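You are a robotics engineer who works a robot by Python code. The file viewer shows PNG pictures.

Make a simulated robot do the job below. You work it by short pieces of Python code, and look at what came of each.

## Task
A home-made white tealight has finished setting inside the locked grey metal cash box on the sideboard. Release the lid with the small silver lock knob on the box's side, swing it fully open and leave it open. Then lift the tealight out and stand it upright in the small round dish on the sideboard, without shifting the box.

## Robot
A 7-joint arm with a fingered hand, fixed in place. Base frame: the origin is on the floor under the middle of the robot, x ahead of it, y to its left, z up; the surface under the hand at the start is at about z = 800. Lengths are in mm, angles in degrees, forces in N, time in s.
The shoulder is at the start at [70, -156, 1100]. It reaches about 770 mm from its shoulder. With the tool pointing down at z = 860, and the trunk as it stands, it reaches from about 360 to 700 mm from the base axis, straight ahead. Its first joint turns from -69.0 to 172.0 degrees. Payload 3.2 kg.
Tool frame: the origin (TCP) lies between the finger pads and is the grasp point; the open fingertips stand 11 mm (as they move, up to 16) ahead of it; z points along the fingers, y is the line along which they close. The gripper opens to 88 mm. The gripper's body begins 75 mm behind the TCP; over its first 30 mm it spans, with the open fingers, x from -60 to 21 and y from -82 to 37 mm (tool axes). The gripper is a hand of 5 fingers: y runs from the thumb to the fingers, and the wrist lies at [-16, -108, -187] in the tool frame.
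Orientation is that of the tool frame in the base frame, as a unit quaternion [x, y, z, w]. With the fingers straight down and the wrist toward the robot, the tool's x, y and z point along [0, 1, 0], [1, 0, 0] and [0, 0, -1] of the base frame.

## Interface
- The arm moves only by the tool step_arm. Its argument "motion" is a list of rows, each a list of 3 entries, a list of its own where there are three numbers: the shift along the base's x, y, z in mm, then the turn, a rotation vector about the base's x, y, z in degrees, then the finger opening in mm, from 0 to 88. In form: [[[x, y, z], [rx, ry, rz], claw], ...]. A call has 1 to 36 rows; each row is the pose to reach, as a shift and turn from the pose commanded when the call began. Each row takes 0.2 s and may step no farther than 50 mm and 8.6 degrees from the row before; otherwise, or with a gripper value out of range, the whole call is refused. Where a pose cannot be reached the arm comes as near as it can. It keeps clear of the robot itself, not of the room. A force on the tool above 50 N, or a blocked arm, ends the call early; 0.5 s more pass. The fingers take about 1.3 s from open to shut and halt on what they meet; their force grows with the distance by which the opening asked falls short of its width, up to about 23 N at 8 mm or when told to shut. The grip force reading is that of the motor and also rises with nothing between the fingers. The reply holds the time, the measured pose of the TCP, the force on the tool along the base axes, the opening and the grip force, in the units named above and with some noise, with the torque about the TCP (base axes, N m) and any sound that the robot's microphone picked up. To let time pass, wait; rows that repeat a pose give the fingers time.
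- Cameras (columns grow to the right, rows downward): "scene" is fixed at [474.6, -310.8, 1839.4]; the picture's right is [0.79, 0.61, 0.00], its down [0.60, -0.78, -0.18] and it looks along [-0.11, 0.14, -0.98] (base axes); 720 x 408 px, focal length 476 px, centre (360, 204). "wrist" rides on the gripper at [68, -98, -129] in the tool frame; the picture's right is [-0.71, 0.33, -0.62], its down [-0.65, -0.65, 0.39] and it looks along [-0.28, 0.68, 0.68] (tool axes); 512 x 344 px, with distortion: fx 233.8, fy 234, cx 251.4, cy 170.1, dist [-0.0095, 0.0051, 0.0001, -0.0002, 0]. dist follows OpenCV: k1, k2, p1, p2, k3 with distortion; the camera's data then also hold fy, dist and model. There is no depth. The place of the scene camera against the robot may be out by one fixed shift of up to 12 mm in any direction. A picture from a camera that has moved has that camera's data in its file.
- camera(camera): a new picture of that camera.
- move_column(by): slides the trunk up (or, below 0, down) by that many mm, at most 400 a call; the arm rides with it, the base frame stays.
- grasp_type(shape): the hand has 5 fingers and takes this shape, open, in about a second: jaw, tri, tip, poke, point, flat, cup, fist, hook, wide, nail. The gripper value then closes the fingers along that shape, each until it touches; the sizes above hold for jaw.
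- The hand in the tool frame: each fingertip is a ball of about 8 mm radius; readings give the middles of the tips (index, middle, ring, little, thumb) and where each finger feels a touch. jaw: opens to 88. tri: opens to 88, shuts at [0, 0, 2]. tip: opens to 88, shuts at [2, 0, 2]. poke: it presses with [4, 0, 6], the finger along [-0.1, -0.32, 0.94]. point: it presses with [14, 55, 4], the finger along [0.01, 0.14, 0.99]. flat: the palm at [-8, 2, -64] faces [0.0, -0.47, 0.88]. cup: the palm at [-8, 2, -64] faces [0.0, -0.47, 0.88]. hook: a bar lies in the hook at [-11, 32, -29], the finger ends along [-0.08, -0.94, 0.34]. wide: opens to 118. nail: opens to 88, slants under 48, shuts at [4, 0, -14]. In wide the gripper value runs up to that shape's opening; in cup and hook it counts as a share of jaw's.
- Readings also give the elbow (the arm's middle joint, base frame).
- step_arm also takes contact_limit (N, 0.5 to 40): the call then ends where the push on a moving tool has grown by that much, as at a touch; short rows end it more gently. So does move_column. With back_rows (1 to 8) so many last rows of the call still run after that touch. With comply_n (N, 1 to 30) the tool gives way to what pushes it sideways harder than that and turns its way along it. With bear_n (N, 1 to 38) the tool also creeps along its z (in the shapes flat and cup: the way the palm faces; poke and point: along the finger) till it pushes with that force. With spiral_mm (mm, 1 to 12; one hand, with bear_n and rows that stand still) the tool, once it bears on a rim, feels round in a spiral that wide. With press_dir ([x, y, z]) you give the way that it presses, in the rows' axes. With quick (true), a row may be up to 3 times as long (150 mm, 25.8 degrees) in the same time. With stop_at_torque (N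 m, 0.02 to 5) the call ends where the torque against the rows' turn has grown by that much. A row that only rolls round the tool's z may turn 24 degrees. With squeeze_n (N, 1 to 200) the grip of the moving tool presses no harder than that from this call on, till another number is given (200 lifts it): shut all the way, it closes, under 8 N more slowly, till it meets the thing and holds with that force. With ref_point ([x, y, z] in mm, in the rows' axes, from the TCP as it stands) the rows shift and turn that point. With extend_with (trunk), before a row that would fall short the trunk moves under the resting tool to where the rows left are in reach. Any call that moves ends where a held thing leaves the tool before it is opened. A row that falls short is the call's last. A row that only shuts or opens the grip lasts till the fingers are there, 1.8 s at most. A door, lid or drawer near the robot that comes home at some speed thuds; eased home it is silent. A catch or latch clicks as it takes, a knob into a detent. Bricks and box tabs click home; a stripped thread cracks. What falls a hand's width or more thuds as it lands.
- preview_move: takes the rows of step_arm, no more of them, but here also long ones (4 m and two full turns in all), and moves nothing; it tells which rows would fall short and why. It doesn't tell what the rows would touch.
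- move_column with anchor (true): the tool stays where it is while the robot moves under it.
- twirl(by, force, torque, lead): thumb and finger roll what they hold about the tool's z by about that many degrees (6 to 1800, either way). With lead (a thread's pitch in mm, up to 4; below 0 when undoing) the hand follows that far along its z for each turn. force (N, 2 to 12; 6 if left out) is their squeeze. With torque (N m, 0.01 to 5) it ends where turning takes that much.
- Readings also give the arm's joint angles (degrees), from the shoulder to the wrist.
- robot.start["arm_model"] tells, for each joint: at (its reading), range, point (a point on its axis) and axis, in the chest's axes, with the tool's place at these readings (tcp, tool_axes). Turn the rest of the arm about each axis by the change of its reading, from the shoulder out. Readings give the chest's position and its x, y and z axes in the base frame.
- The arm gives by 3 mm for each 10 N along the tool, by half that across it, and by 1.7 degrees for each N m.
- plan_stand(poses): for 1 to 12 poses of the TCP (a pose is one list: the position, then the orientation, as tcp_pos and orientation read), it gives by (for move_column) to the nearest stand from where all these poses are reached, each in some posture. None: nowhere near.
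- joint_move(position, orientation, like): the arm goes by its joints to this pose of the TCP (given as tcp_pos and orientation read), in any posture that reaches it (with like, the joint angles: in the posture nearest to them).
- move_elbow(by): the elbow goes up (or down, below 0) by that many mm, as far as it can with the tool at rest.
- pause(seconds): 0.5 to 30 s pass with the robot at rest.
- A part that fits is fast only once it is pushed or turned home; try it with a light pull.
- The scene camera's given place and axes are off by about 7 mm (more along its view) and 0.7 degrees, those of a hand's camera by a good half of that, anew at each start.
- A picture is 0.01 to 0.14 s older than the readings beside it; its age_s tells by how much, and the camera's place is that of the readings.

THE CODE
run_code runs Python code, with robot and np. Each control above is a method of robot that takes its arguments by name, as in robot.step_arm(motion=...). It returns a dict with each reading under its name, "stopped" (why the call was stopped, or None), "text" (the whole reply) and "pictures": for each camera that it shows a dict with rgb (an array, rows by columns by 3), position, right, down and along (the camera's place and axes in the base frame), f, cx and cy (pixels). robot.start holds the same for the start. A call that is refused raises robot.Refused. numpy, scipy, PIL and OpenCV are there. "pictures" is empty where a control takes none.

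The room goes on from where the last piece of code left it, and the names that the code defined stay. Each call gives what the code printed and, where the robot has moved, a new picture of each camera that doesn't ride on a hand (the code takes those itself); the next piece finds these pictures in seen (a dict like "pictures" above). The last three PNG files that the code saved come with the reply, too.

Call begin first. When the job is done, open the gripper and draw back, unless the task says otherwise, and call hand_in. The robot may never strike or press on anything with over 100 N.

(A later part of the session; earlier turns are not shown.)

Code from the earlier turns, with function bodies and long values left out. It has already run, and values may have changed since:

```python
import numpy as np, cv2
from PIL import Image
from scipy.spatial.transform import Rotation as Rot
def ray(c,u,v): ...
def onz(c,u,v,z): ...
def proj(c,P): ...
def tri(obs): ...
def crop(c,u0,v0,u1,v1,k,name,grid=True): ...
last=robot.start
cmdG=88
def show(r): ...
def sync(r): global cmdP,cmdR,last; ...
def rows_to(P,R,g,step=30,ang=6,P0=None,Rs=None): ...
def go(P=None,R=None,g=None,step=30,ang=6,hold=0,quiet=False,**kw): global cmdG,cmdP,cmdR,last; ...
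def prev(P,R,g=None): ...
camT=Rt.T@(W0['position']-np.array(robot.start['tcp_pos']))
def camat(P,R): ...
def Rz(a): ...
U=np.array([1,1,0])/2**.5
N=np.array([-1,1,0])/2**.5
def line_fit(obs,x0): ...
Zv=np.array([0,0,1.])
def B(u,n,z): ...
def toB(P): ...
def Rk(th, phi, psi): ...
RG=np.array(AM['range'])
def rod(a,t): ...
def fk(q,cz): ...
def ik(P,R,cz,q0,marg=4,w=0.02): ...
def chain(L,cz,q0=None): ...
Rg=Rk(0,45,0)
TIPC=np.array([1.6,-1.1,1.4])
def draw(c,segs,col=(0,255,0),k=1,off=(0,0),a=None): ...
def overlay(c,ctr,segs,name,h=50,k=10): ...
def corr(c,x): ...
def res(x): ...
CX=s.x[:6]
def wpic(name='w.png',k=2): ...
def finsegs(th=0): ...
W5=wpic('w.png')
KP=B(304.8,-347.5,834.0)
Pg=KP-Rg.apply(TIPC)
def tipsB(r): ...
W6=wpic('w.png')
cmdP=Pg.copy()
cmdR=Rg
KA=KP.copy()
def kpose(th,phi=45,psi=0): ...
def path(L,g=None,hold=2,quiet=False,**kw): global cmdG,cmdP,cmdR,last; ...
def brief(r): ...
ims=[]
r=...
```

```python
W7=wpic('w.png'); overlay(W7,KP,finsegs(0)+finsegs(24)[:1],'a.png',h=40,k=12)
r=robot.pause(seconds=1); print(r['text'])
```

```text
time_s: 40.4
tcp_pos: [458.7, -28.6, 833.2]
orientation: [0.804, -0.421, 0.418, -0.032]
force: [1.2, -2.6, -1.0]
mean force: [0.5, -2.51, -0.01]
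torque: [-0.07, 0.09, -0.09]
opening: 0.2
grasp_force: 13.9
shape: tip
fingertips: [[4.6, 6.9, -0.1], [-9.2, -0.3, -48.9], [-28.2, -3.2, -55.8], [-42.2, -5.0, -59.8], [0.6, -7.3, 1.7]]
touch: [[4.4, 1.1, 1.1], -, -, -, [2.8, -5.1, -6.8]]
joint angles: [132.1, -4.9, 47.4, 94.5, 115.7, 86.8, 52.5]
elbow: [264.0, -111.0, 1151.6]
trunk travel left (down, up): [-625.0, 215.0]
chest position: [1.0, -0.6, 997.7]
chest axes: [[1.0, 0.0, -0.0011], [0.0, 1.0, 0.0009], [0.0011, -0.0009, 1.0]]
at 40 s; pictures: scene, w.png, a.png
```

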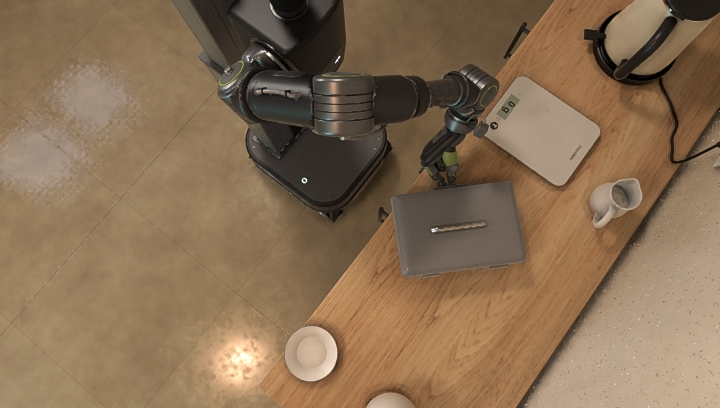

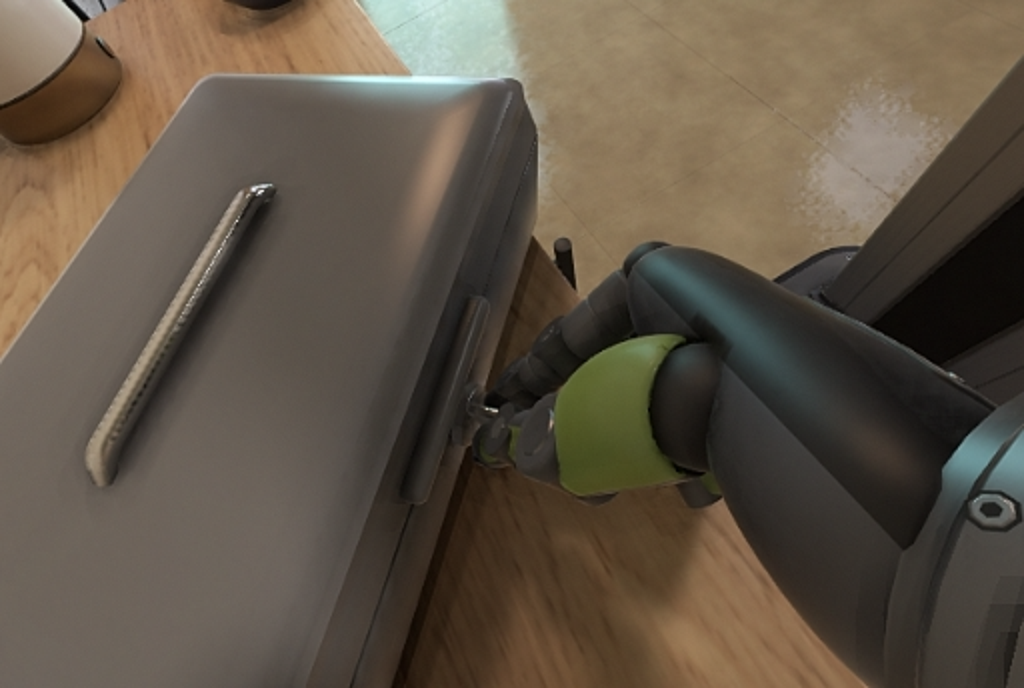

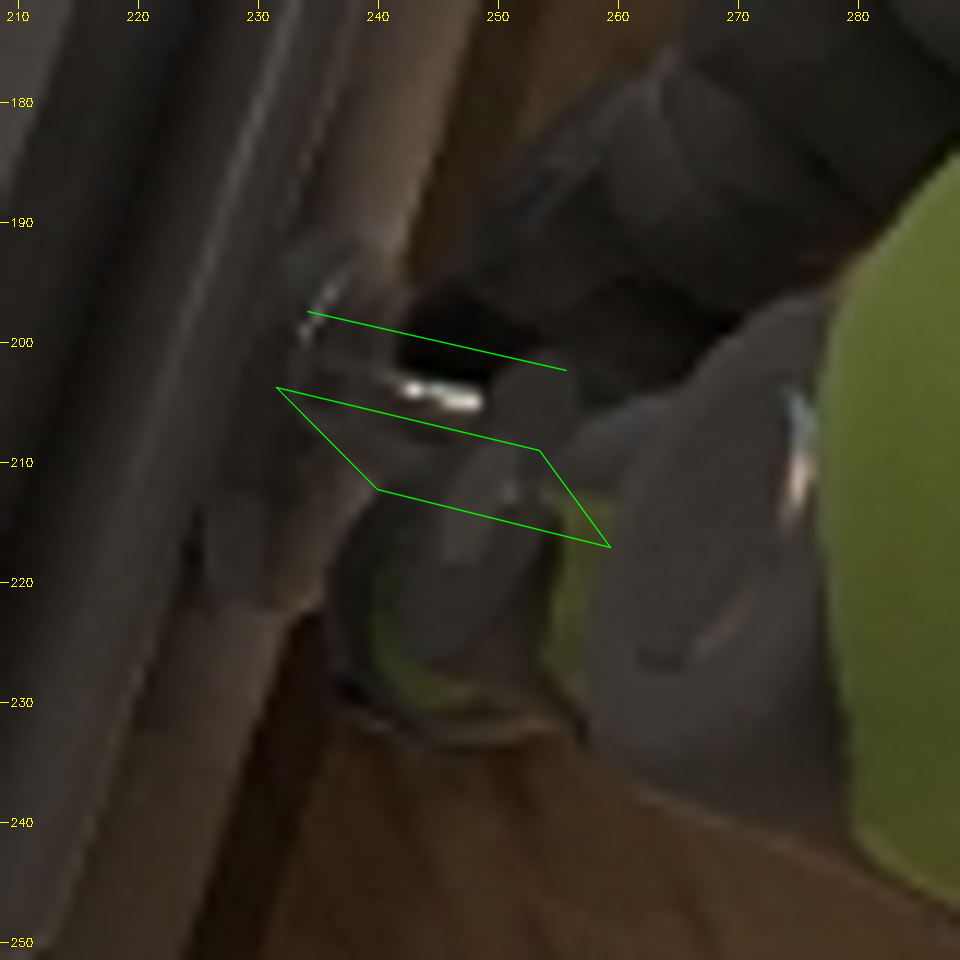

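```python
KA=KA-N*0.8-U*0.4
ims=[]
def finimg(c,ths,h=35,k=7):
    overlay(c,KP,sum([finsegs(t)[:1] for t in ths],[]),'tmp.png',h=h,k=k); return np.array(Image.open('tmp.png'))
for a,b in [(24,32),(32,40),(40,48)]:
    r=path([kpose(t,45,max(0,t-24)*0.15) for t in np.linspace(a,b,4)[1:]],hold=3,quiet=True,stop_at_torque=0.15)
    print(b); brief(r); print(tipsB(r)[[0,4]])
    c=wpic(None); ims.append(finimg(c,[0,b]))
    if r['stopped'] or toB(r['torque'])[1]>0.25: break
Image.fromarray(np.hstack(ims)).save('a.png')
```

```text
32
  posB [ 303.77 -344.08  833.8 ] F(u,n,z) [-1.13  1.41 -0.6 ] T(u,n,z) [-0.04  0.2  -0.11] open 0.2 gf 13.6 ['mean force: [-0.76, -0.34, 0.08]', 'touch: [[3.9, 1.2, 1.9], -, -, -, [3.5, -8.2, -8.7]]']
[[ 296.48 -348.13  835.15]
 [ 311.92 -345.6   838.24]]
40
  posB [ 305.26 -345.42  833.8 ] F(u,n,z) [ 0.57 -0.57  0.1 ] T(u,n,z) [-0.05  0.25 -0.01] open 0.2 gf 13.7 ['mean force: [-0.76, 1.31, -0.09]', 'touch: [[1.8, 3.3, 2.6], -, -, -, [5.1, -8.5, -5.4]]']
[[ 298.96 -348.92  831.8 ]
 [ 313.81 -349.83  841.35]]
48
  posB [ 305.33 -345.35  833.7 ] F(u,n,z) [-0.28 -0.99  2.1 ] T(u,n,z) [ 0.03  0.25 -0.12] open 0.2 gf 14.0 ['mean force: [0.77, -0.42, 2.69]', 'touch: [[2.1, 2.3, 2.4], -, -, -, [3.9, -9.0, -6.2]]']
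[[ 299.3  -348.76  830.89]
 [ 314.39 -349.15  842.1 ]]
at 46 s; pictures: scene, tmp.png, a.png
```

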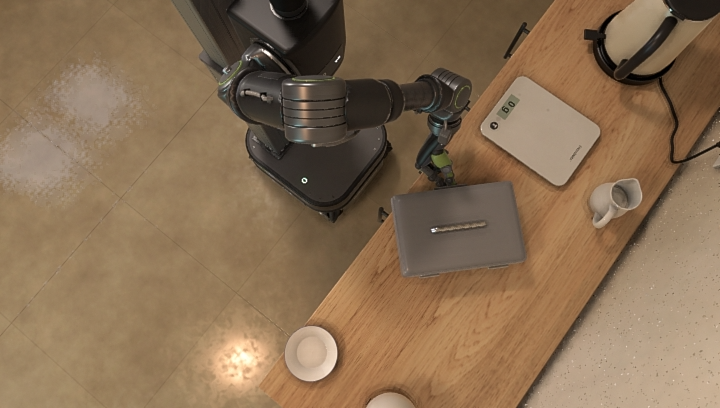

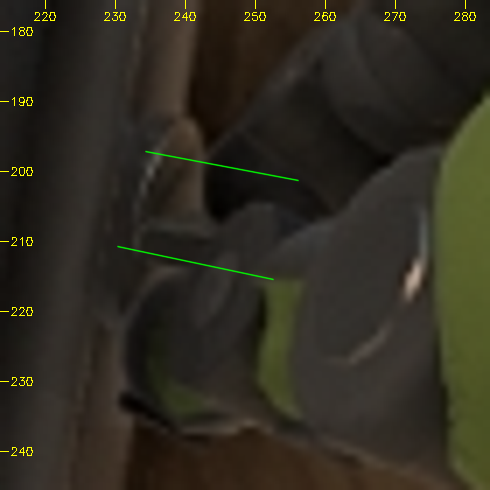

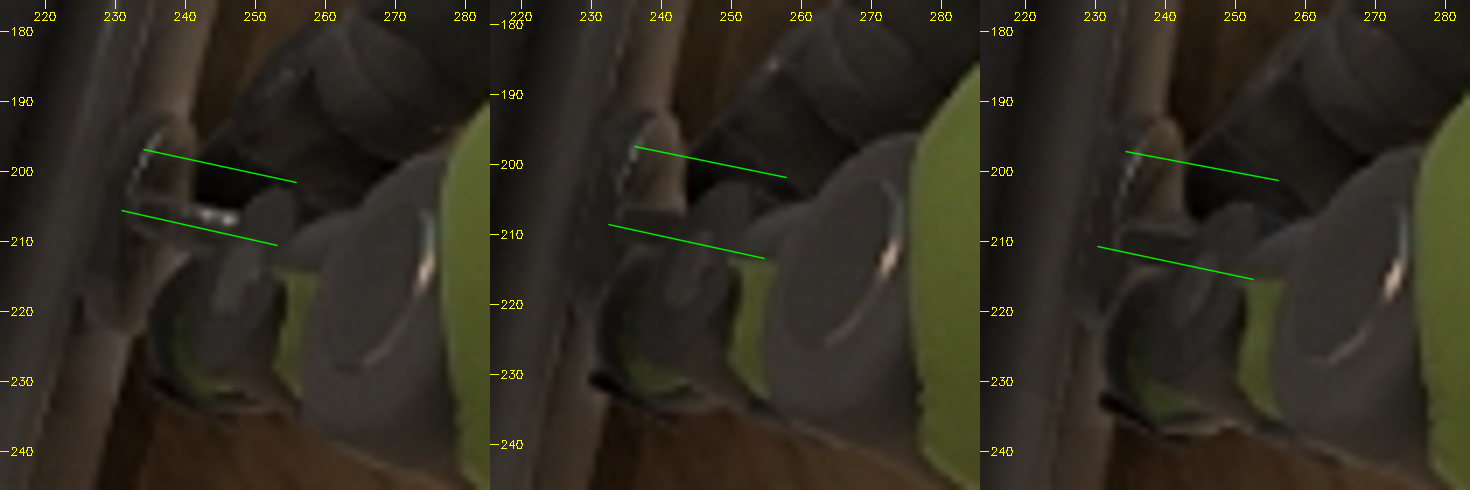

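```python
r=go(g=26,hold=2); brief(r)
r=go(cmdP+N*35+Zv*15,step=8,hold=2); brief(r)
W8=wpic('w.png'); overlay(W8,KP,finsegs(0),'a.png',h=40,k=12)
```

```text
t 47.7 pos [458.9, -29.6, 833.8] q [0.727, -0.482, 0.452, -0.19] F [-0.4, 0.4, 0.4] T [0.02, -0.01, 0.02] open 26.2 gf 0.0 stop None
  J [140.0, 4.6, 47.1, 111.0, 107.1, 69.2, 71.1] elbow [242.6, -154.5, 1177.9] chest [0.6, -0.3, 997.7]
   mean force: [0.15, -0.49, 0.85] | joints allow a turn about the tool's z of: [100.0, -40.0]
  err 1.0 0.1
  posB [ 303.56 -345.42  833.8 ] F(u,n,z) [-0.    0.57  0.4 ] T(u,n,z) [ 0.01 -0.02  0.02] open 26.2 gf 0.0 ['mean force: [0.15, -0.49, 0.85]']
t 49.2 pos [434.6, -3.6, 851.5] q [0.726, -0.481, 0.452, -0.191] F [0.6, 0.1, -0.7] T [0.0, 0.02, 0.03] open 26.1 gf 0.1 stop None
  J [141.9, 2.4, 52.4, 111.3, 111.0, 72.8, 73.2] elbow [241.2, -144.4, 1186.5] chest [0.6, -0.3, 997.7]
   mean force: [-0.36, 0.2, 0.29] | joints allow a turn about the tool's z of: [100.0, -40.0]
  err 3.7 0.1
  posB [ 304.76 -309.85  851.5 ] F(u,n,z) [ 0.49 -0.35 -0.7 ] T(u,n,z) [0.01 0.01 0.03] open 26.1 gf 0.1 ['mean force: [-0.36, 0.2, 0.29]']
at 49 s; pictures: scene, w.png, a.png
```

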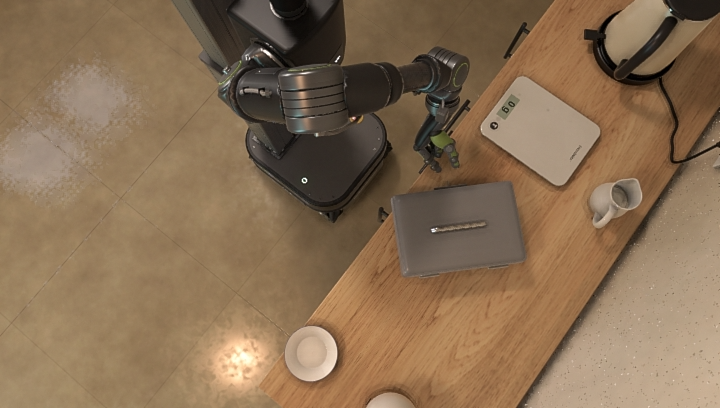

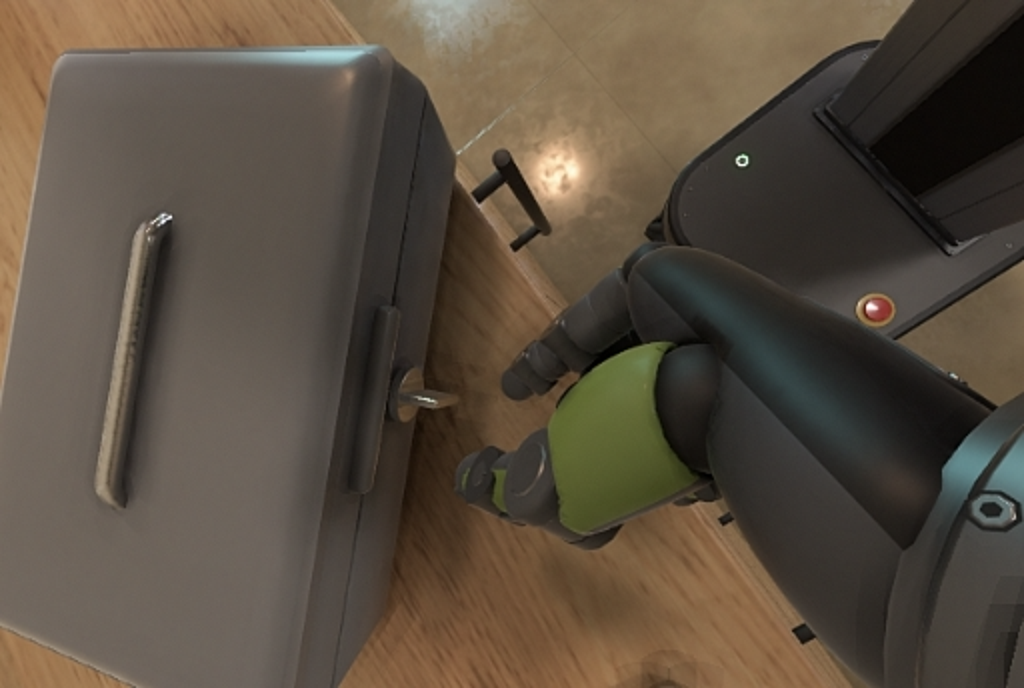

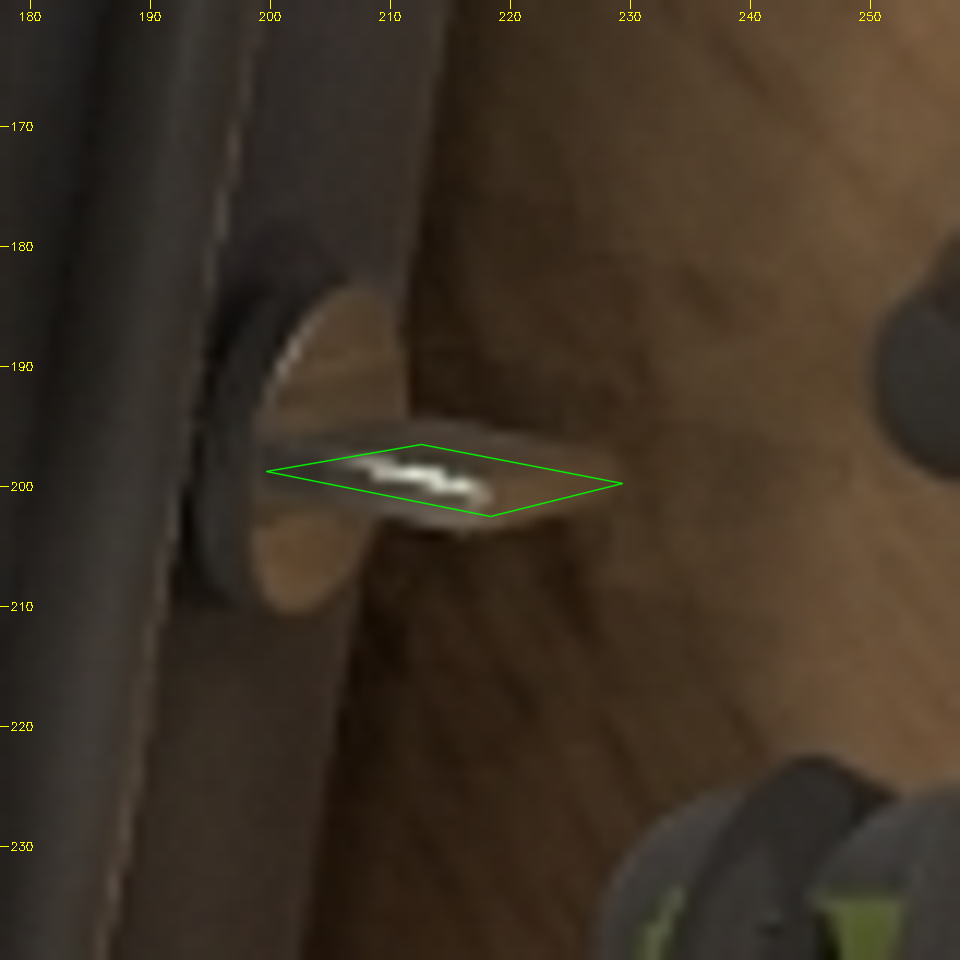

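```python
def sols(P,R,cz,n=25,seed=0):
    rng=np.random.default_rng(seed); out=[]
    for i in range(n):
        q0=rng.uniform(RG[:,0],RG[:,1]); q,e=ik(P,R,cz,q0,w=0.002)
        if e<1: out.append(q)
    return out
P_,R_=kpose(180,-28,0)
for cz in [1000,1100]:
    print(cz)
    for q in sorted(sols(P_,R_,cz),key=lambda q:q[0]): print(q.round(),fk(q,cz)[2][3].round())
```

```text
1000
[ 21.  25. 130. 135. -24.  91. 161.] [ 172. -238.  788.]
[ 27.  29. 126. 135. -21.  93. 167.] [ 189. -254.  805.]
[ 28.  29. 125. 135. 160. -93. -13.] [ 191. -256.  807.]
[ 28.  29. 125. 135. 160. -93. -13.] [ 191. -256.  807.]
[ 29.  30. 125. 135. -20.  94. 168.] [ 193. -258.  809.]
[  61.   41.  100.  135.   -1.   98. -168.] [ 252. -296.  905.]
[  62.   41.   99.  135.   -0.   98. -167.] [ 253. -296.  908.]
[  69.   42.   93.  135.    3.   98. -163.] [ 261. -298.  930.]
[  91.   40.   76.  135.   14.   96. -149.] [ 277. -293.  997.]
[  94.   39.   73.  135.   16.   95. -147.] [ 279. -291. 1008.]
[ 108.   35.   62.  135.   23.   92. -137.] [ 281. -275. 1055.]
[ 129.   21.   47.  135.   35.   82. -120.] [ 266. -224. 1138.]
[ 135.   15.   44.  135. -141.  -78.   66.] [ 256. -201. 1160.]
[ 136.   14.   43.  135.   39.   77. -113.] [ 254. -197. 1164.]
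[ 143.    7.   40.  135.   43.   71. -107.] [ 236. -166. 1186.]
1100
[  2.  22. 133. 125. -40.  71. 167.] [  98. -230.  864.]
[  3.  24. 132. 125. -39.  72. 168.] [ 103. -235.  866.]
[  3.  24. 132. 125. -39.  72. 168.] [ 103. -235.  866.]
[  42.   40.   99.  125.  -21.   87. -165.] [ 212. -292.  948.]
[  43.   40.   98.  125.  -20.   88. -164.] [ 214. -292.  951.]
[ 43.  40.  97. 125. 160. -88.  16.] [ 215. -292.  952.]
[  62.   40.   80.  125.  -11.   91. -152.] [ 252. -292. 1000.]
[  64.   39.   79.  125.  -10.   91. -152.] [ 254. -291. 1003.]
[  69.   38.   74.  125.   -8.   92. -148.] [ 264. -288. 1018.]
[  74.   37.   70.  125.   -5.   92. -144.] [ 272. -284. 1033.]
[ 108.   16.   42.  125.   19.   88. -114.] [ 308. -206. 1154.]
[ 111.   12.   39.  125.   21.   87. -110.] [ 307. -190. 1168.]
[ 119.    2.   34.  125.   29.   82. -100.] [ 298. -147. 1200.]
[ 120.   -1.   33.  125. -150.  -81.   82.] [ 295. -136. 1206.]
[131. -19.  28. 125.  40.  71. -82.] [ 259.  -61. 1234.]
at 49 s; pictures: none, as the robot has not moved
```

```python
def Lk(th): return kpose(th,-28,max(0,170-th)*0.2)
for cz,q0 in [(1000,[129,21,47,135,35,82,-120]),(1100,[108,16,42,125,19,88,-114])]:
    print(cz); chain([Lk(t) for t in [180,160,140,120,100,90,80]],cz,q0)
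    print(' pre'); chain([(P_+N*40+Zv*40,R_),(P_+N*40+Zv*130,R_)],cz,q0)
```

```text
1000
   [ 129.   21.   47.  135.   35.   82. -120.] 0.0 elbow [ 267. -225. 1137.]
   [ 130.   20.   52.  128.   54.   76. -144.] 0.0 elbow [ 264. -218. 1143.]
   [ 128.   18.   56.  118.   71.   76. -168.] 0.0 elbow [ 271. -208. 1139.]
   [ 145.   -4.   42.  116.   90.   58. -168.] 40.1 elbow [ 227. -118. 1191.]
   [ 142.   -7.   43.  115.   90.   63. -168.] 88.7 elbow [ 236. -104. 1180.]
   [ 139.   -8.   44.  114.   90.   68. -168.] 113.1 elbow [ 245. -102. 1170.]
   [ 133.   -6.   47.  112.   90.   76. -168.] 137.2 elbow [ 262. -108. 1153.]
 pre
   [ 133.   19.   58.  137.   46.   87. -123.] 0.0 elbow [ 258. -214. 1153.]
   [ 141.   29.   69.  135.   60.   85. -139.] 0.0 elbow [ 222. -250. 1174.]
1100
   [ 108.   16.   42.  125.   19.   88. -114.] 0.0 elbow [ 308. -205. 1155.]
   [ 111.   15.   47.  121.   37.   80. -135.] 0.0 elbow [ 305. -199. 1171.]
   [ 111.   13.   51.  113.   55.   76. -158.] 0.0 elbow [ 306. -191. 1174.]
   [ 132.  -14.   34.  106.   90.   51. -168.] 15.6 elbow [ 262.  -79. 1241.]
   [ 131.  -18.   33.  107.   90.   52. -168.] 65.1 elbow [ 259.  -62. 1235.]
   [ 130.  -19.   33.  108.   89.   54. -168.] 90.1 elbow [ 260.  -59. 1231.]
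   [ 128.  -19.   34.  108.   89.   57. -168.] 115.2 elbow [ 264.  -59. 1225.]
 pre
   [ 111.   14.   50.  131.   27.   95. -117.] 0.0 elbow [ 306. -194. 1171.]
   [ 122.   24.   62.  137.   39.   93. -128.] 0.0 elbow [ 278. -231. 1214.]
at 49 s; pictures: none, as the robot has not moved
```

```python
for cz,q0 in [(1000,[129,21,47,135,-145,-82,60]),(1060,[115,18,44,129,-155,-86,63])]:
    print(cz); chain([Lk(t) for t in [180,160,140,120,100,90,80]],cz,q0)
    print(' pre'); chain([(P_+N*40+Zv*40,R_),(P_+N*40+Zv*130,R_),(P_+N*20+Zv*250,R_)],cz,q0)
print('current family, lifted'); chain([(np.array([450,0,1000]),cmdR),(np.array([480,-30,1120]),cmdR)],1060)
```

```text
1000
   [ 129.   21.   47.  135. -145.  -82.   60.] 0.0 elbow [ 267. -225. 1137.]
   [ 130.   20.   52.  128. -126.  -76.   36.] 0.0 elbow [ 265. -218. 1143.]
   [ 128.   18.   56.  118. -109.  -76.   12.] 0.0 elbow [ 271. -208. 1139.]
   [123.  13.  59. 105. -95. -82.  -9.] 0.0 elbow [ 284. -186. 1125.]
   [117.   6.  61.  90. -86. -91. -28.] 0.0 elbow [ 297. -154. 1103.]
   [114.   1.  60.  81. -82. -97. -37.] 0.0 elbow [ 302. -135. 1090.]
   [ 110.   -4.   59.   71.  -79. -103.  -45.] 0.0 elbow [ 305. -114. 1073.]
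 pre
   [ 133.   19.   58.  137. -134.  -87.   57.] 0.0 elbow [ 258. -214. 1153.]
   [ 141.   29.   69.  135. -120.  -85.   41.] 0.0 elbow [ 222. -250. 1174.]
   [ 148.   35.   78.  122. -107.  -84.   19.] 0.0 elbow [ 190. -276. 1182.]
1060
   [ 116.   18.   44.  130. -156.  -87.   64.] 0.0 elbow [ 296. -214. 1147.]
   [ 118.   17.   49.  125. -137.  -79.   42.] 0.0 elbow [ 292. -209. 1159.]
   [ 118.   16.   54.  116. -119.  -76.   18.] 0.0 elbow [ 294. -200. 1159.]
   [ 114.   11.   57.  104. -104.  -80.   -4.] 0.0 elbow [ 302. -181. 1147.]
   [108.   5.  59.  88. -93. -89. -24.] 0.0 elbow [ 311. -150. 1125.]
   [105.   0.  59.  79. -89. -95. -33.] 0.0 elbow [ 313. -131. 1111.]
   [ 101.   -5.   59.   69.  -86. -101.  -42.] 0.0 elbow [ 313. -109. 1093.]
 pre
   [ 119.   16.   54.  134. -146.  -93.   61.] 0.0 elbow [ 292. -203. 1163.]
   [ 129.   26.   66.  137. -133.  -90.   48.] 0.0 elbow [ 259. -241. 1198.]
   [ 138.   36.   78.  130. -117.  -87.   26.] 0.0 elbow [ 218. -280. 1218.]
current family, lifted
   [147.   7.  57. 103. 117.  83.  61.] 0.0 elbow [ 217. -163. 1262.]
   [152.  12.  59.  87. 119.  96.  42.] 0.0 elbow [ 198. -181. 1273.]
at 49 s; pictures: none, as the robot has not moved
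```

```python
r=go(cmdP+N*15+Zv*150,step=30,hold=1)
r=robot.move_column(by=100); show(r); sync(r)
r=go(np.array([470,-10,1160]),step=30,hold=1)
qa=np.array(r['joint angles']); cz=r['chest position'][2]
Pt=np.array([470,-20,1170.]); Rt_=Lk(150)[1]
qb,e=ik(Pt,Rt_,cz,np.array([148,30,70,115,-100,-80,0.])); print(qb,e)
for t in np.linspace(0,1,9):
    p,M,pp=fk(qa+(qb-qa)*t,cz); print(p.round(),pp[5].round(),(p+M@camT).round())
```

```text
t 51.5 pos [423.2, 7.6, 999.2] q [0.727, -0.482, 0.452, -0.19] F [-0.2, -0.9, 0.1] T [-0.03, 0.0, 0.0] open 26.1 gf 0.1 stop None
  J [153.4, 8.9, 62.9, 101.3, 122.6, 91.0, 58.2] elbow [193.8, -170.8, 1218.1] chest [0.6, -0.9, 998.3]
   joints allow a turn about the tool's z of: [110.0, -140.0]
  err 2.6 0.1
t 53.2 pos [423.6, 5.9, 1097.5] q [0.726, -0.481, 0.452, -0.191] F [0.4, -0.1, 0.0] T [0.0, 0.03, -0.04] open 26.1 gf 0.0 stop None
  J [153.8, 8.7, 62.5, 101.3, 123.0, 90.7, 58.0] elbow [191.9, -168.0, 1315.7] chest [0.5, -0.2, 1099.0]
t 54.5 pos [469.3, -9.5, 1162.3] q [0.726, -0.482, 0.452, -0.19] F [-1.1, -0.1, 1.0] T [0.0, 0.01, 0.02] open 26.1 gf 0.0 stop None
  J [152.4, 8.3, 61.3, 85.2, 120.9, 97.5, 44.3] elbow [197.8, -167.4, 1313.1] chest [0.3, -0.1, 1099.0]
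   joints allow a turn about the tool's z of: [120.0, -220.0]
  err 2.5 0.2
[146.41  24.3   73.51 102.62 -89.32 -86.25 -11.37] 0.005601416052595848
[ 468.   -8. 1162.] [ 366.   86. 1328.] [ 420.   -2. 1331.]
[ 554.   46. 1233.] [ 362.   82. 1326.] [ 438.   22. 1362.]
[ 568.  128. 1319.] [ 357.   77. 1323.] [ 426.   62. 1399.]
[ 511.  214. 1362.] [ 353.   73. 1322.] [ 381.  108. 1414.]
[ 427.  269. 1331.] [ 348.   68. 1320.] [ 322.  140. 1389.]
[ 371.  264. 1244.] [ 342.   63. 1319.] [ 278.  143. 1330.]
[ 375.  198. 1157.] [ 337.   58. 1317.] [ 266.  114. 1266.]
[ 425.   92. 1125.] [ 331.   53. 1316.] [ 283.   64. 1225.]
[ 470.  -20. 1170.] [ 325.   47. 1315.] [ 305.   13. 1220.]
at 55 s; pictures: scene
```

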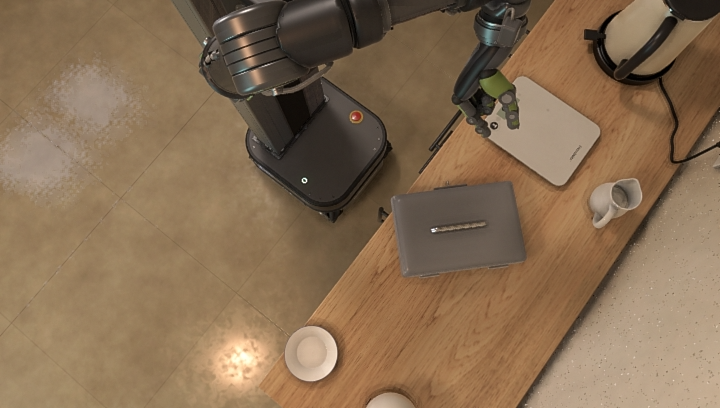

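```python
def jm(q,cz=None):
    cz=last['chest position'][2] if cz is None else cz
    p,M,_=fk(q,cz)
    r=robot.joint_move(position=list(map(float,p)),orientation=list(map(float,Rot.from_matrix(M).as_quat())),like=list(map(float,q))); show(r); sync(r); return r
try:
    r=jm(qb)
except robot.Refused as e: print('refused',e)
```

```text
t 59.8 pos [470.1, -19.4, 1168.9] q [0.181, 0.829, -0.367, 0.38] F [1.4, -0.9, -1.4] T [0.0, -0.03, 0.04] open 26.1 gf 0.1 stop None
  J [148.4, 23.4, 71.7, 102.5, -87.6, -85.0, -11.2] elbow [201.5, -228.0, 1296.7] chest [-0.6, -0.9, 1098.9]
at 60 s; pictures: scene
```

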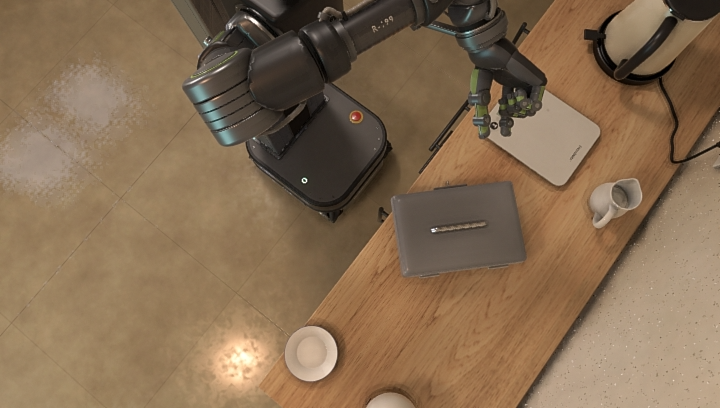

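```python
r=robot.move_column(by=-80); show(r); sync(r)
KA=B(304.6,-348.3,834.0)
P_,R_=Lk(180)
prev(P_+N*35+Zv*45,R_,26)
```

```text
t 61.3 pos [470.6, -20.8, 1089.8] q [0.18, 0.83, -0.367, 0.38] F [0.3, -1.1, 0.2] T [-0.05, 0.01, 0.03] open 26.1 gf 0.1 stop None
  J [148.3, 23.4, 72.0, 102.3, -87.6, -85.2, -11.3] elbow [204.7, -229.3, 1216.2] chest [-0.3, -0.2, 1019.8]
every row is in reach
fingertips at the last pose, as now bent (base frame): [[452.0, 10.0, 879.0], [414.0, 17.0, 909.0], [413.0, 14.0, 928.0], [413.0, 10.0, 943.0], [423.0, -22.0, 880.0]]
at 61 s; pictures: scene
```

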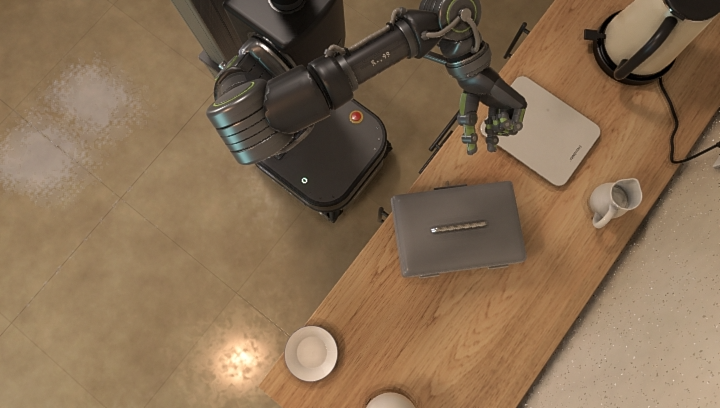

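```python
r=go(P_+N*35+Zv*100,R_,26,step=20,ang=5,hold=1)
r=go(P_+N*30+Zv*20,R_,26,step=12,ang=5,hold=2,contact_limit=5); brief(r)
W9=wpic('w.png'); overlay(W9,KP,finsegs(0),'a.png',h=40,k=12)
```

```text
t 63.6 pos [436.0, -3.4, 934.4] q [0.329, 0.791, -0.196, 0.477] F [0.1, -0.2, 0.0] T [-0.04, -0.01, 0.01] open 26.1 gf 0.0 stop None
  J [142.5, 20.8, 59.0, 136.7, -125.0, -81.2, 53.3] elbow [229.1, -222.7, 1200.0] chest [-0.3, -0.1, 1020.1]
   joints allow a turn about the tool's z of: [70.0, -160.0]
  err 2.7 0.2
t 67.4 pos [439.7, -8.5, 854.7] q [0.329, 0.792, -0.197, 0.476] F [0.4, 0.0, -0.4] T [0.03, -0.01, -0.01] open 26.1 gf 0.1 stop None
  J [132.5, 12.1, 49.7, 135.6, -137.3, -83.9, 66.2] elbow [265.4, -187.5, 1171.4] chest [-0.2, -0.1, 1020.1]
   mean force: [0.18, 0.15, -0.42] | joints allow a turn about the tool's z of: [60.0, -170.0]
  err 1.8 0.1
  posB [ 304.9  -316.93  854.7 ] F(u,n,z) [ 0.28 -0.28 -0.4 ] T(u,n,z) [ 0.01 -0.03 -0.01] open 26.1 gf 0.1 ['mean force: [0.18, 0.15, -0.42]']
at 67 s; pictures: scene, w.png, a.png
```

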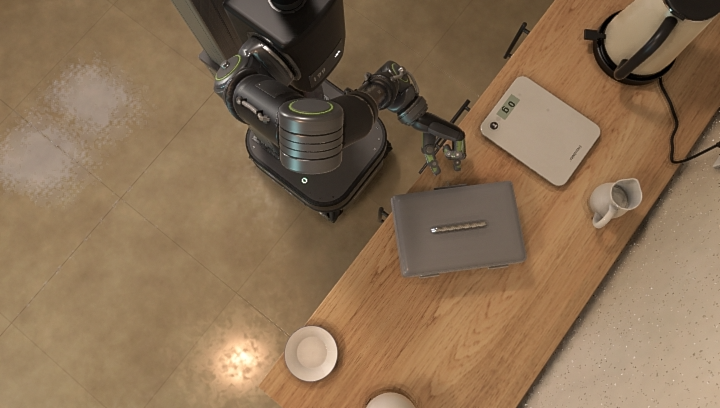

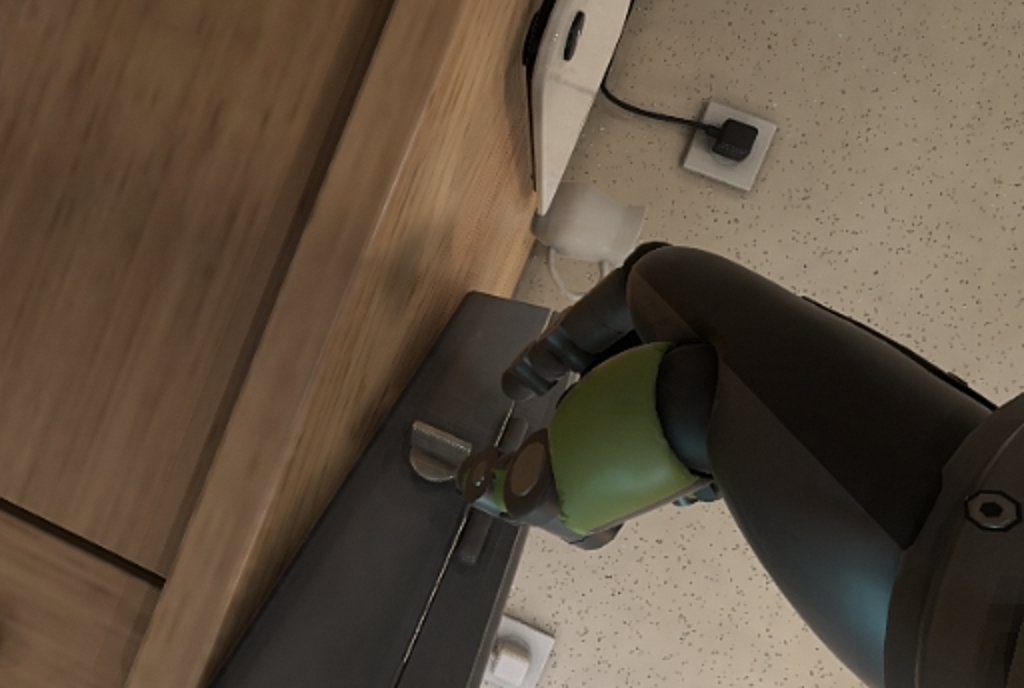

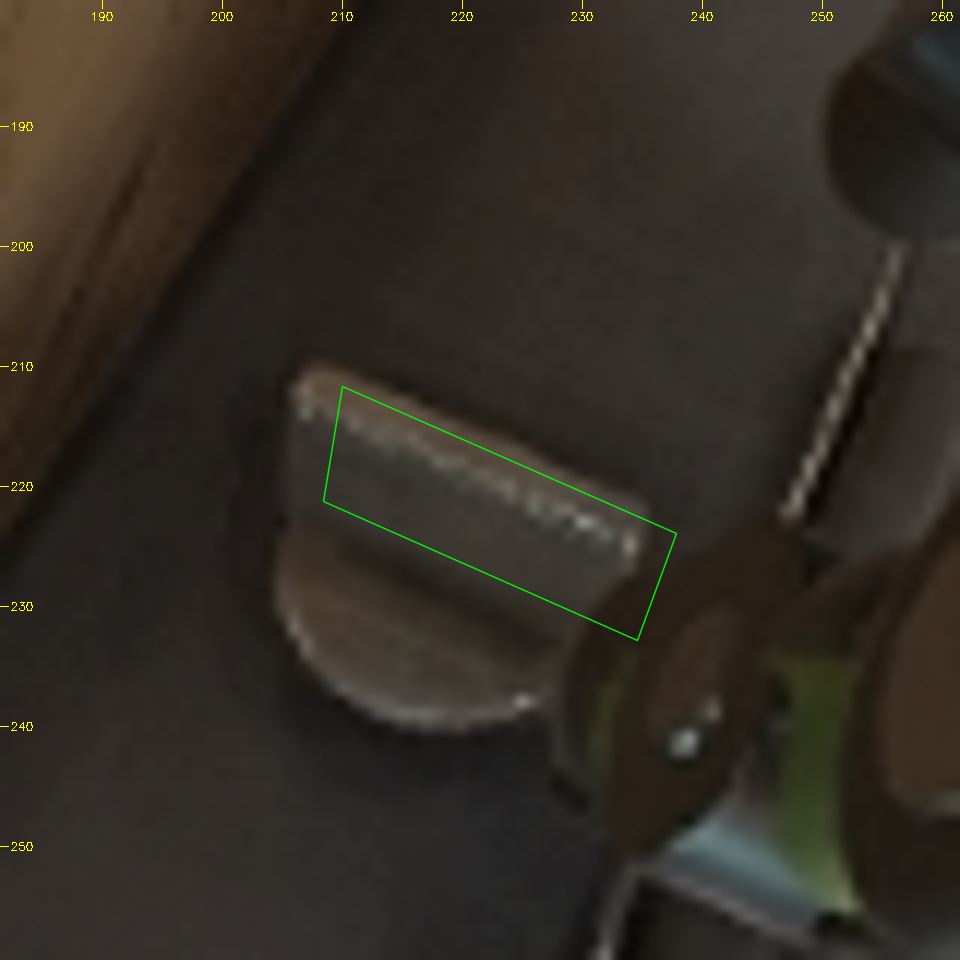

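```python
def onn(c,u,v,n):
    o,d=ray(c,u,v); return toB(o+d*(n-o@N)/(d@N))
print(onn(W9,207,211.5,-342),onn(W9,235,223,-342),'seam',onn(W9,247.5,222,-364),onn(W9,200,338,-364),'top',onn(W9,257,285,-368),'bottom',onn(W9,195,202,-364),onn(W9,110,340,-364),'lip',onn(W9,236,281,-360))
KA=B(304.2,-348.3,832.4); P_,R_=Lk(180)
cmdP=np.array(last['tcp_pos'])
r=go(P_+N*12+Zv*3,R_,26,step=6,hold=2,contact_limit=3,quiet=True); brief(r)
cmdP=np.array(last['tcp_pos'])
r=go(P_,R_,26,step=4,hold=2,contact_limit=3,quiet=True); brief(r); print(toB(P_))
W10=wpic('w.png'); overlay(W10,KP,finsegs(0),'a.png',h=40,k=12)
```

```text
[ 303.47 -342.    819.85] [ 304.14 -342.    844.68] seam [ 322.79 -364.    853.72] [ 228.08 -364.    854.47] top [ 275.7  -368.    880.33] bottom [ 319.88 -364.    800.91] [ 207.61 -364.    803.67] lip [ 269.17 -360.    863.08]
  posB [ 307.73 -335.31  838.6 ] F(u,n,z) [-0.28 -0.14  0.4 ] T(u,n,z) [-0.03 -0.    0.01] open 26.1 gf 0.1 ['mean force: [0.0, 0.49, 0.05]']
  posB [ 304.69 -348.67  834.2 ] F(u,n,z) [-0.28  0.   -0.1 ] T(u,n,z) [ 0.01  0.03 -0.01] open 26.1 gf 0.0 ['mean force: [0.06, 0.22, 0.09]']
[ 305.3  -347.82  834.47]
at 70 s; pictures: scene, w.png, a.png
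```

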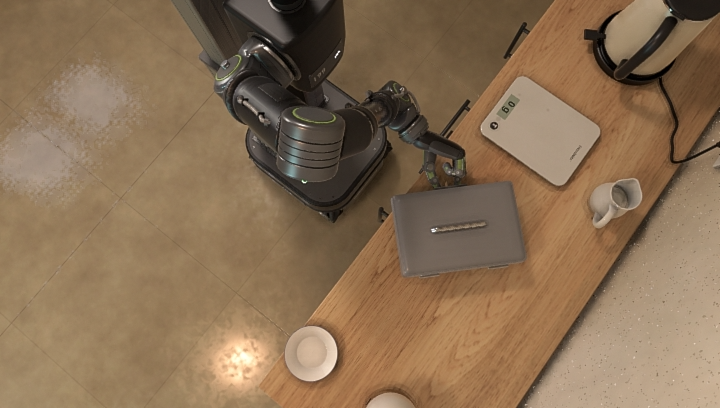

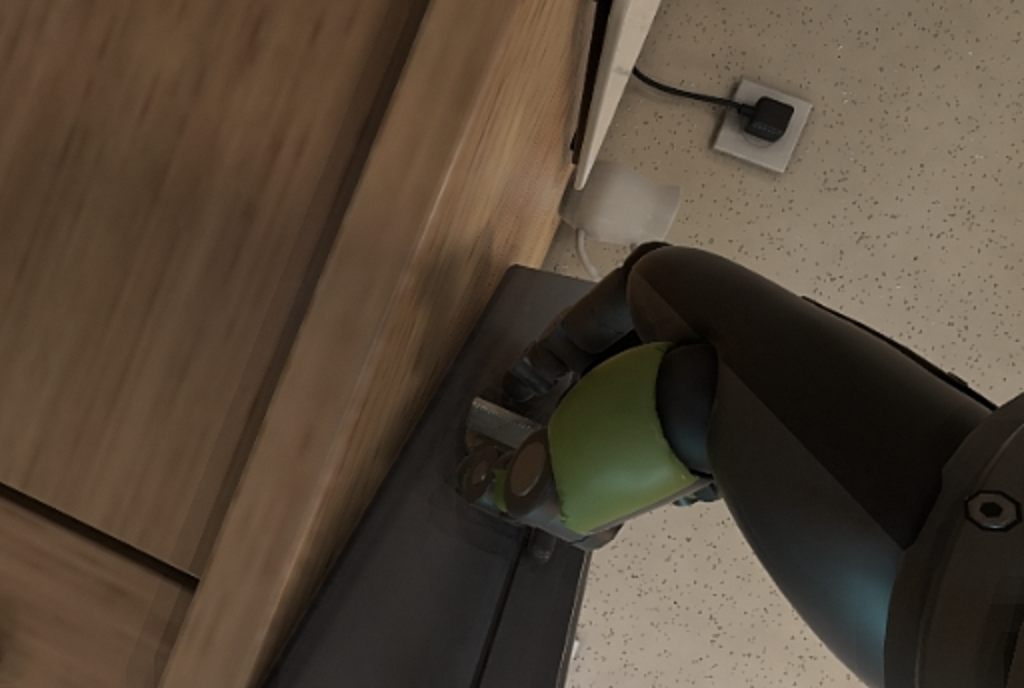

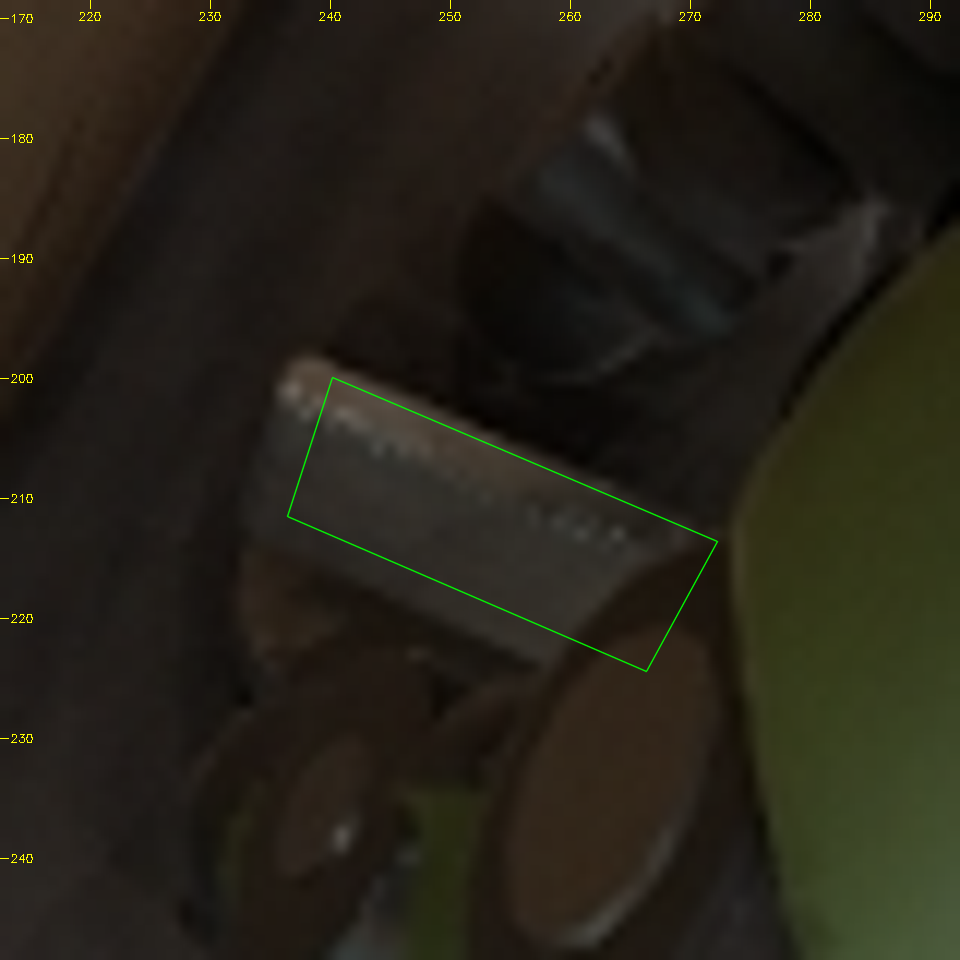

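```python
TIPC=np.array([2.0,-0.1,0.7]); KA=B(303.9,-348.5,832.3)
cmdP=np.array(last['tcp_pos'])
r=path([Lk(180)],g=12,hold=2,quiet=True); brief(r)
r=go(g=0,hold=3,squeeze_n=16,quiet=True); brief(r); print(tipsB(r)[[0,4]])
def finsegs(th=0):
    Rr=Rot.from_rotvec(-N*th,degrees=True); C=B(303.9,0,832.3)
    v=[C+N*n+Rr.apply(Zv*z) for n,z in [(-358.2,12.5),(-342,12.5),(-342,-12.5),(-358.2,-12.5)]]
    return [(v[i],v[(i+1)%4]) for i in range(4)]
def finimg(c,ths,h=35,k=7):
    overlay(c,KP,sum([finsegs(t) for t in ths],[]),'a.png',h=h,k=k); return np.array(Image.open('a.png'))
ims=[]
for a,b in [(180,171),(171,162),(162,153)]:
    r=path([Lk(t) for t in np.linspace(a,b,4)[1:]],hold=3,quiet=True,stop_at_torque=0.2)
    print(b); brief(r); print(tipsB(r)[[0,4]])
    c=wpic(None); ims.append(finimg(c,[b]))
    if r['stopped'] or abs(toB(r['torque'])[1])>0.22: break
Image.fromarray(np.clip(np.hstack(ims)*1.8,0,255).astype(np.uint8)).save('a.png')
```

```text
posB [ 303.28 -348.53  834.6 ] F(u,n,z) [0.14 1.13 0.5 ] T(u,n,z) [-0.03 -0.    0.01] open 17.3 gf 0.1 ['mean force: [-0.21, 0.29, -0.25]', 'touch: [-, -, -, -, [-3.0, -10.5, 8.9]]']
  posB [ 303.84 -347.4   833.  ] F(u,n,z) [-0.49  3.32  0.5 ] T(u,n,z) [-0.01 -0.04 -0.08] open 0.0 gf 15.9 ['mean force: [-1.91, 0.74, 0.03]', 'touch: [[4.0, 1.7, 0.2], -, -, -, [-0.1, -2.1, 2.8]]']
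[[ 310.75 -346.24  829.56]
 [ 296.65 -349.24  831.55]]
171
  posB [ 304.06 -347.47  833.2 ] F(u,n,z) [1.34 1.2  0.1 ] T(u,n,z) [ 0.   -0.04 -0.07] open 0.0 gf 16.3 ['mean force: [-0.85, 2.08, 0.15]', 'touch: [[3.6, 1.6, 0.6], -, -, -, [-0.7, -1.9, 2.7]]']
[[ 310.35 -346.31  828.73]
 [ 296.72 -349.31  832.88]]
162
  posB [ 304.06 -347.47  833.4 ] F(u,n,z) [ 1.27  3.82 -0.6 ] T(u,n,z) [-0.02 -0.01 -0.11] open 0.0 gf 15.5 ['mean force: [-2.37, 2.78, -0.13]', 'touch: [[4.5, 3.6, -0.3], -, -, -, [-0.9, -2.9, 3.7]]']
[[ 309.63 -346.16  828.1 ]
 [ 296.79 -349.47  834.1 ]]
153
  posB [ 303.99 -347.26  833.3 ] F(u,n,z) [0.78 1.77 0.4 ] T(u,n,z) [-0.1  -0.   -0.18] open 0.0 gf 15.6 ['mean force: [-1.26, 2.06, 0.22]', 'touch: [[4.2, 3.3, -1.0], -, -, -, [-2.2, -5.4, 5.1]]']
[[ 308.69 -345.77  827.25]
 [ 296.95 -349.44  835.04]]
at 77 s; pictures: scene, a.png
```

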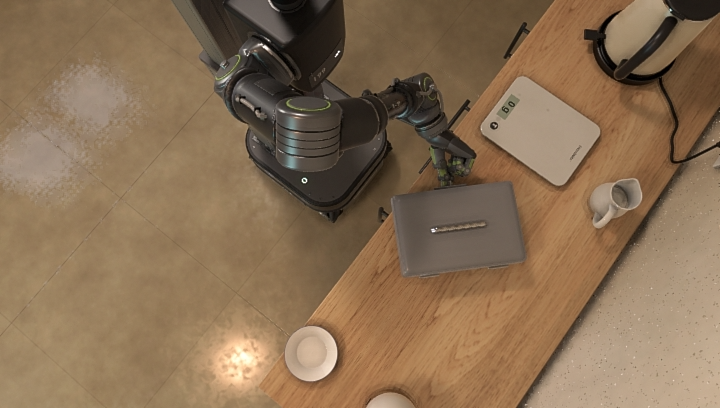

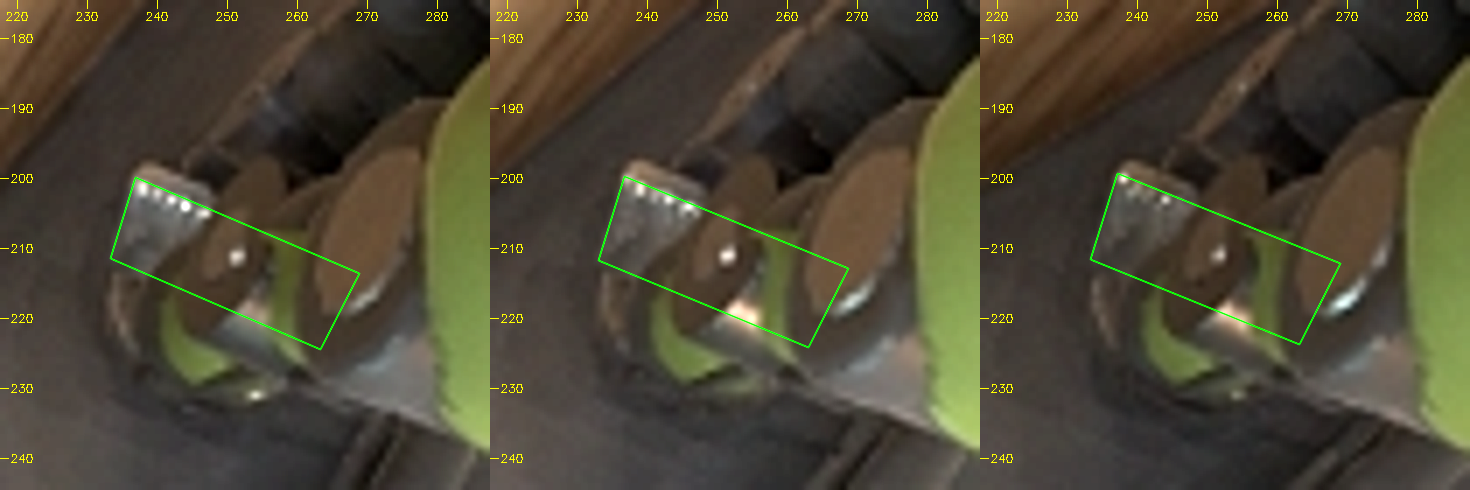

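```python
KA=KA+N*1.0
ims=[]
for a,b in [(153,138),(138,123),(123,110)]:
    r=path([Lk(t) for t in np.linspace(a,b,6)[1:]],hold=3,quiet=True,stop_at_torque=0.2,squeeze_n=10,contact_limit=6)
    print(b); brief(r); print(tipsB(r)[[0,4]], r['joint angles'])
    c=wpic('w.png'); ims.append(finimg(c,[b]))
    if r['stopped'] or abs(toB(r['torque'])[1])>0.22: break
Image.fromarray(np.clip(np.hstack(ims)*1.5,0,255).astype(np.uint8)).save('a.png')
```

```text
138
  posB [ 304.2  -346.91  835.2 ] F(u,n,z) [ 0.07 -1.63  4.1 ] T(u,n,z) [-0.1  -0.03 -0.11] open 0.0 gf 10.6 ['mean force: [1.15, -0.32, 3.9]', 'touch: [[4.0, 3.7, -0.3], -, -, -, [-2.7, -6.0, 7.0]]']
[[ 307.59 -344.42  827.91]
 [ 297.62 -348.99  837.43]] [133.3, 10.3, 49.4, 117.6, -104.7, -68.3, 16.0]
123
  posB [ 304.41 -345.85  834.8 ] F(u,n,z) [-0.14  0.    3.9 ] T(u,n,z) [-0.21 -0.02 -0.07] open 0.0 gf 9.3 ['mean force: [-0.74, 0.75, 4.4]', 'touch: [[3.9, 4.1, -1.2], -, -, -, [-3.9, -8.8, 8.2]]']
[[ 305.91 -343.03  827.02]
 [ 298.04 -349.7   838.65]] [130.2, 7.1, 51.0, 108.1, -92.3, -71.7, -2.6]
110
  posB [ 304.9  -345.63  833.3 ] F(u,n,z) [-0.49  1.63  5.7 ] T(u,n,z) [-0.22 -0.01 -0.07] open 0.0 gf 10.1 ['mean force: [-0.32, 0.86, 5.44]', 'touch: [[5.0, 3.6, -2.1], -, -, -, [-4.5, -11.0, 9.3]]']
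[[ 305.31 -342.44  825.34]
 [ 300.07 -349.89  840.48]] [125.5, 3.8, 52.6, 98.4, -84.3, -78.3, -16.9]
at 83 s; pictures: scene, w.png, a.png
```

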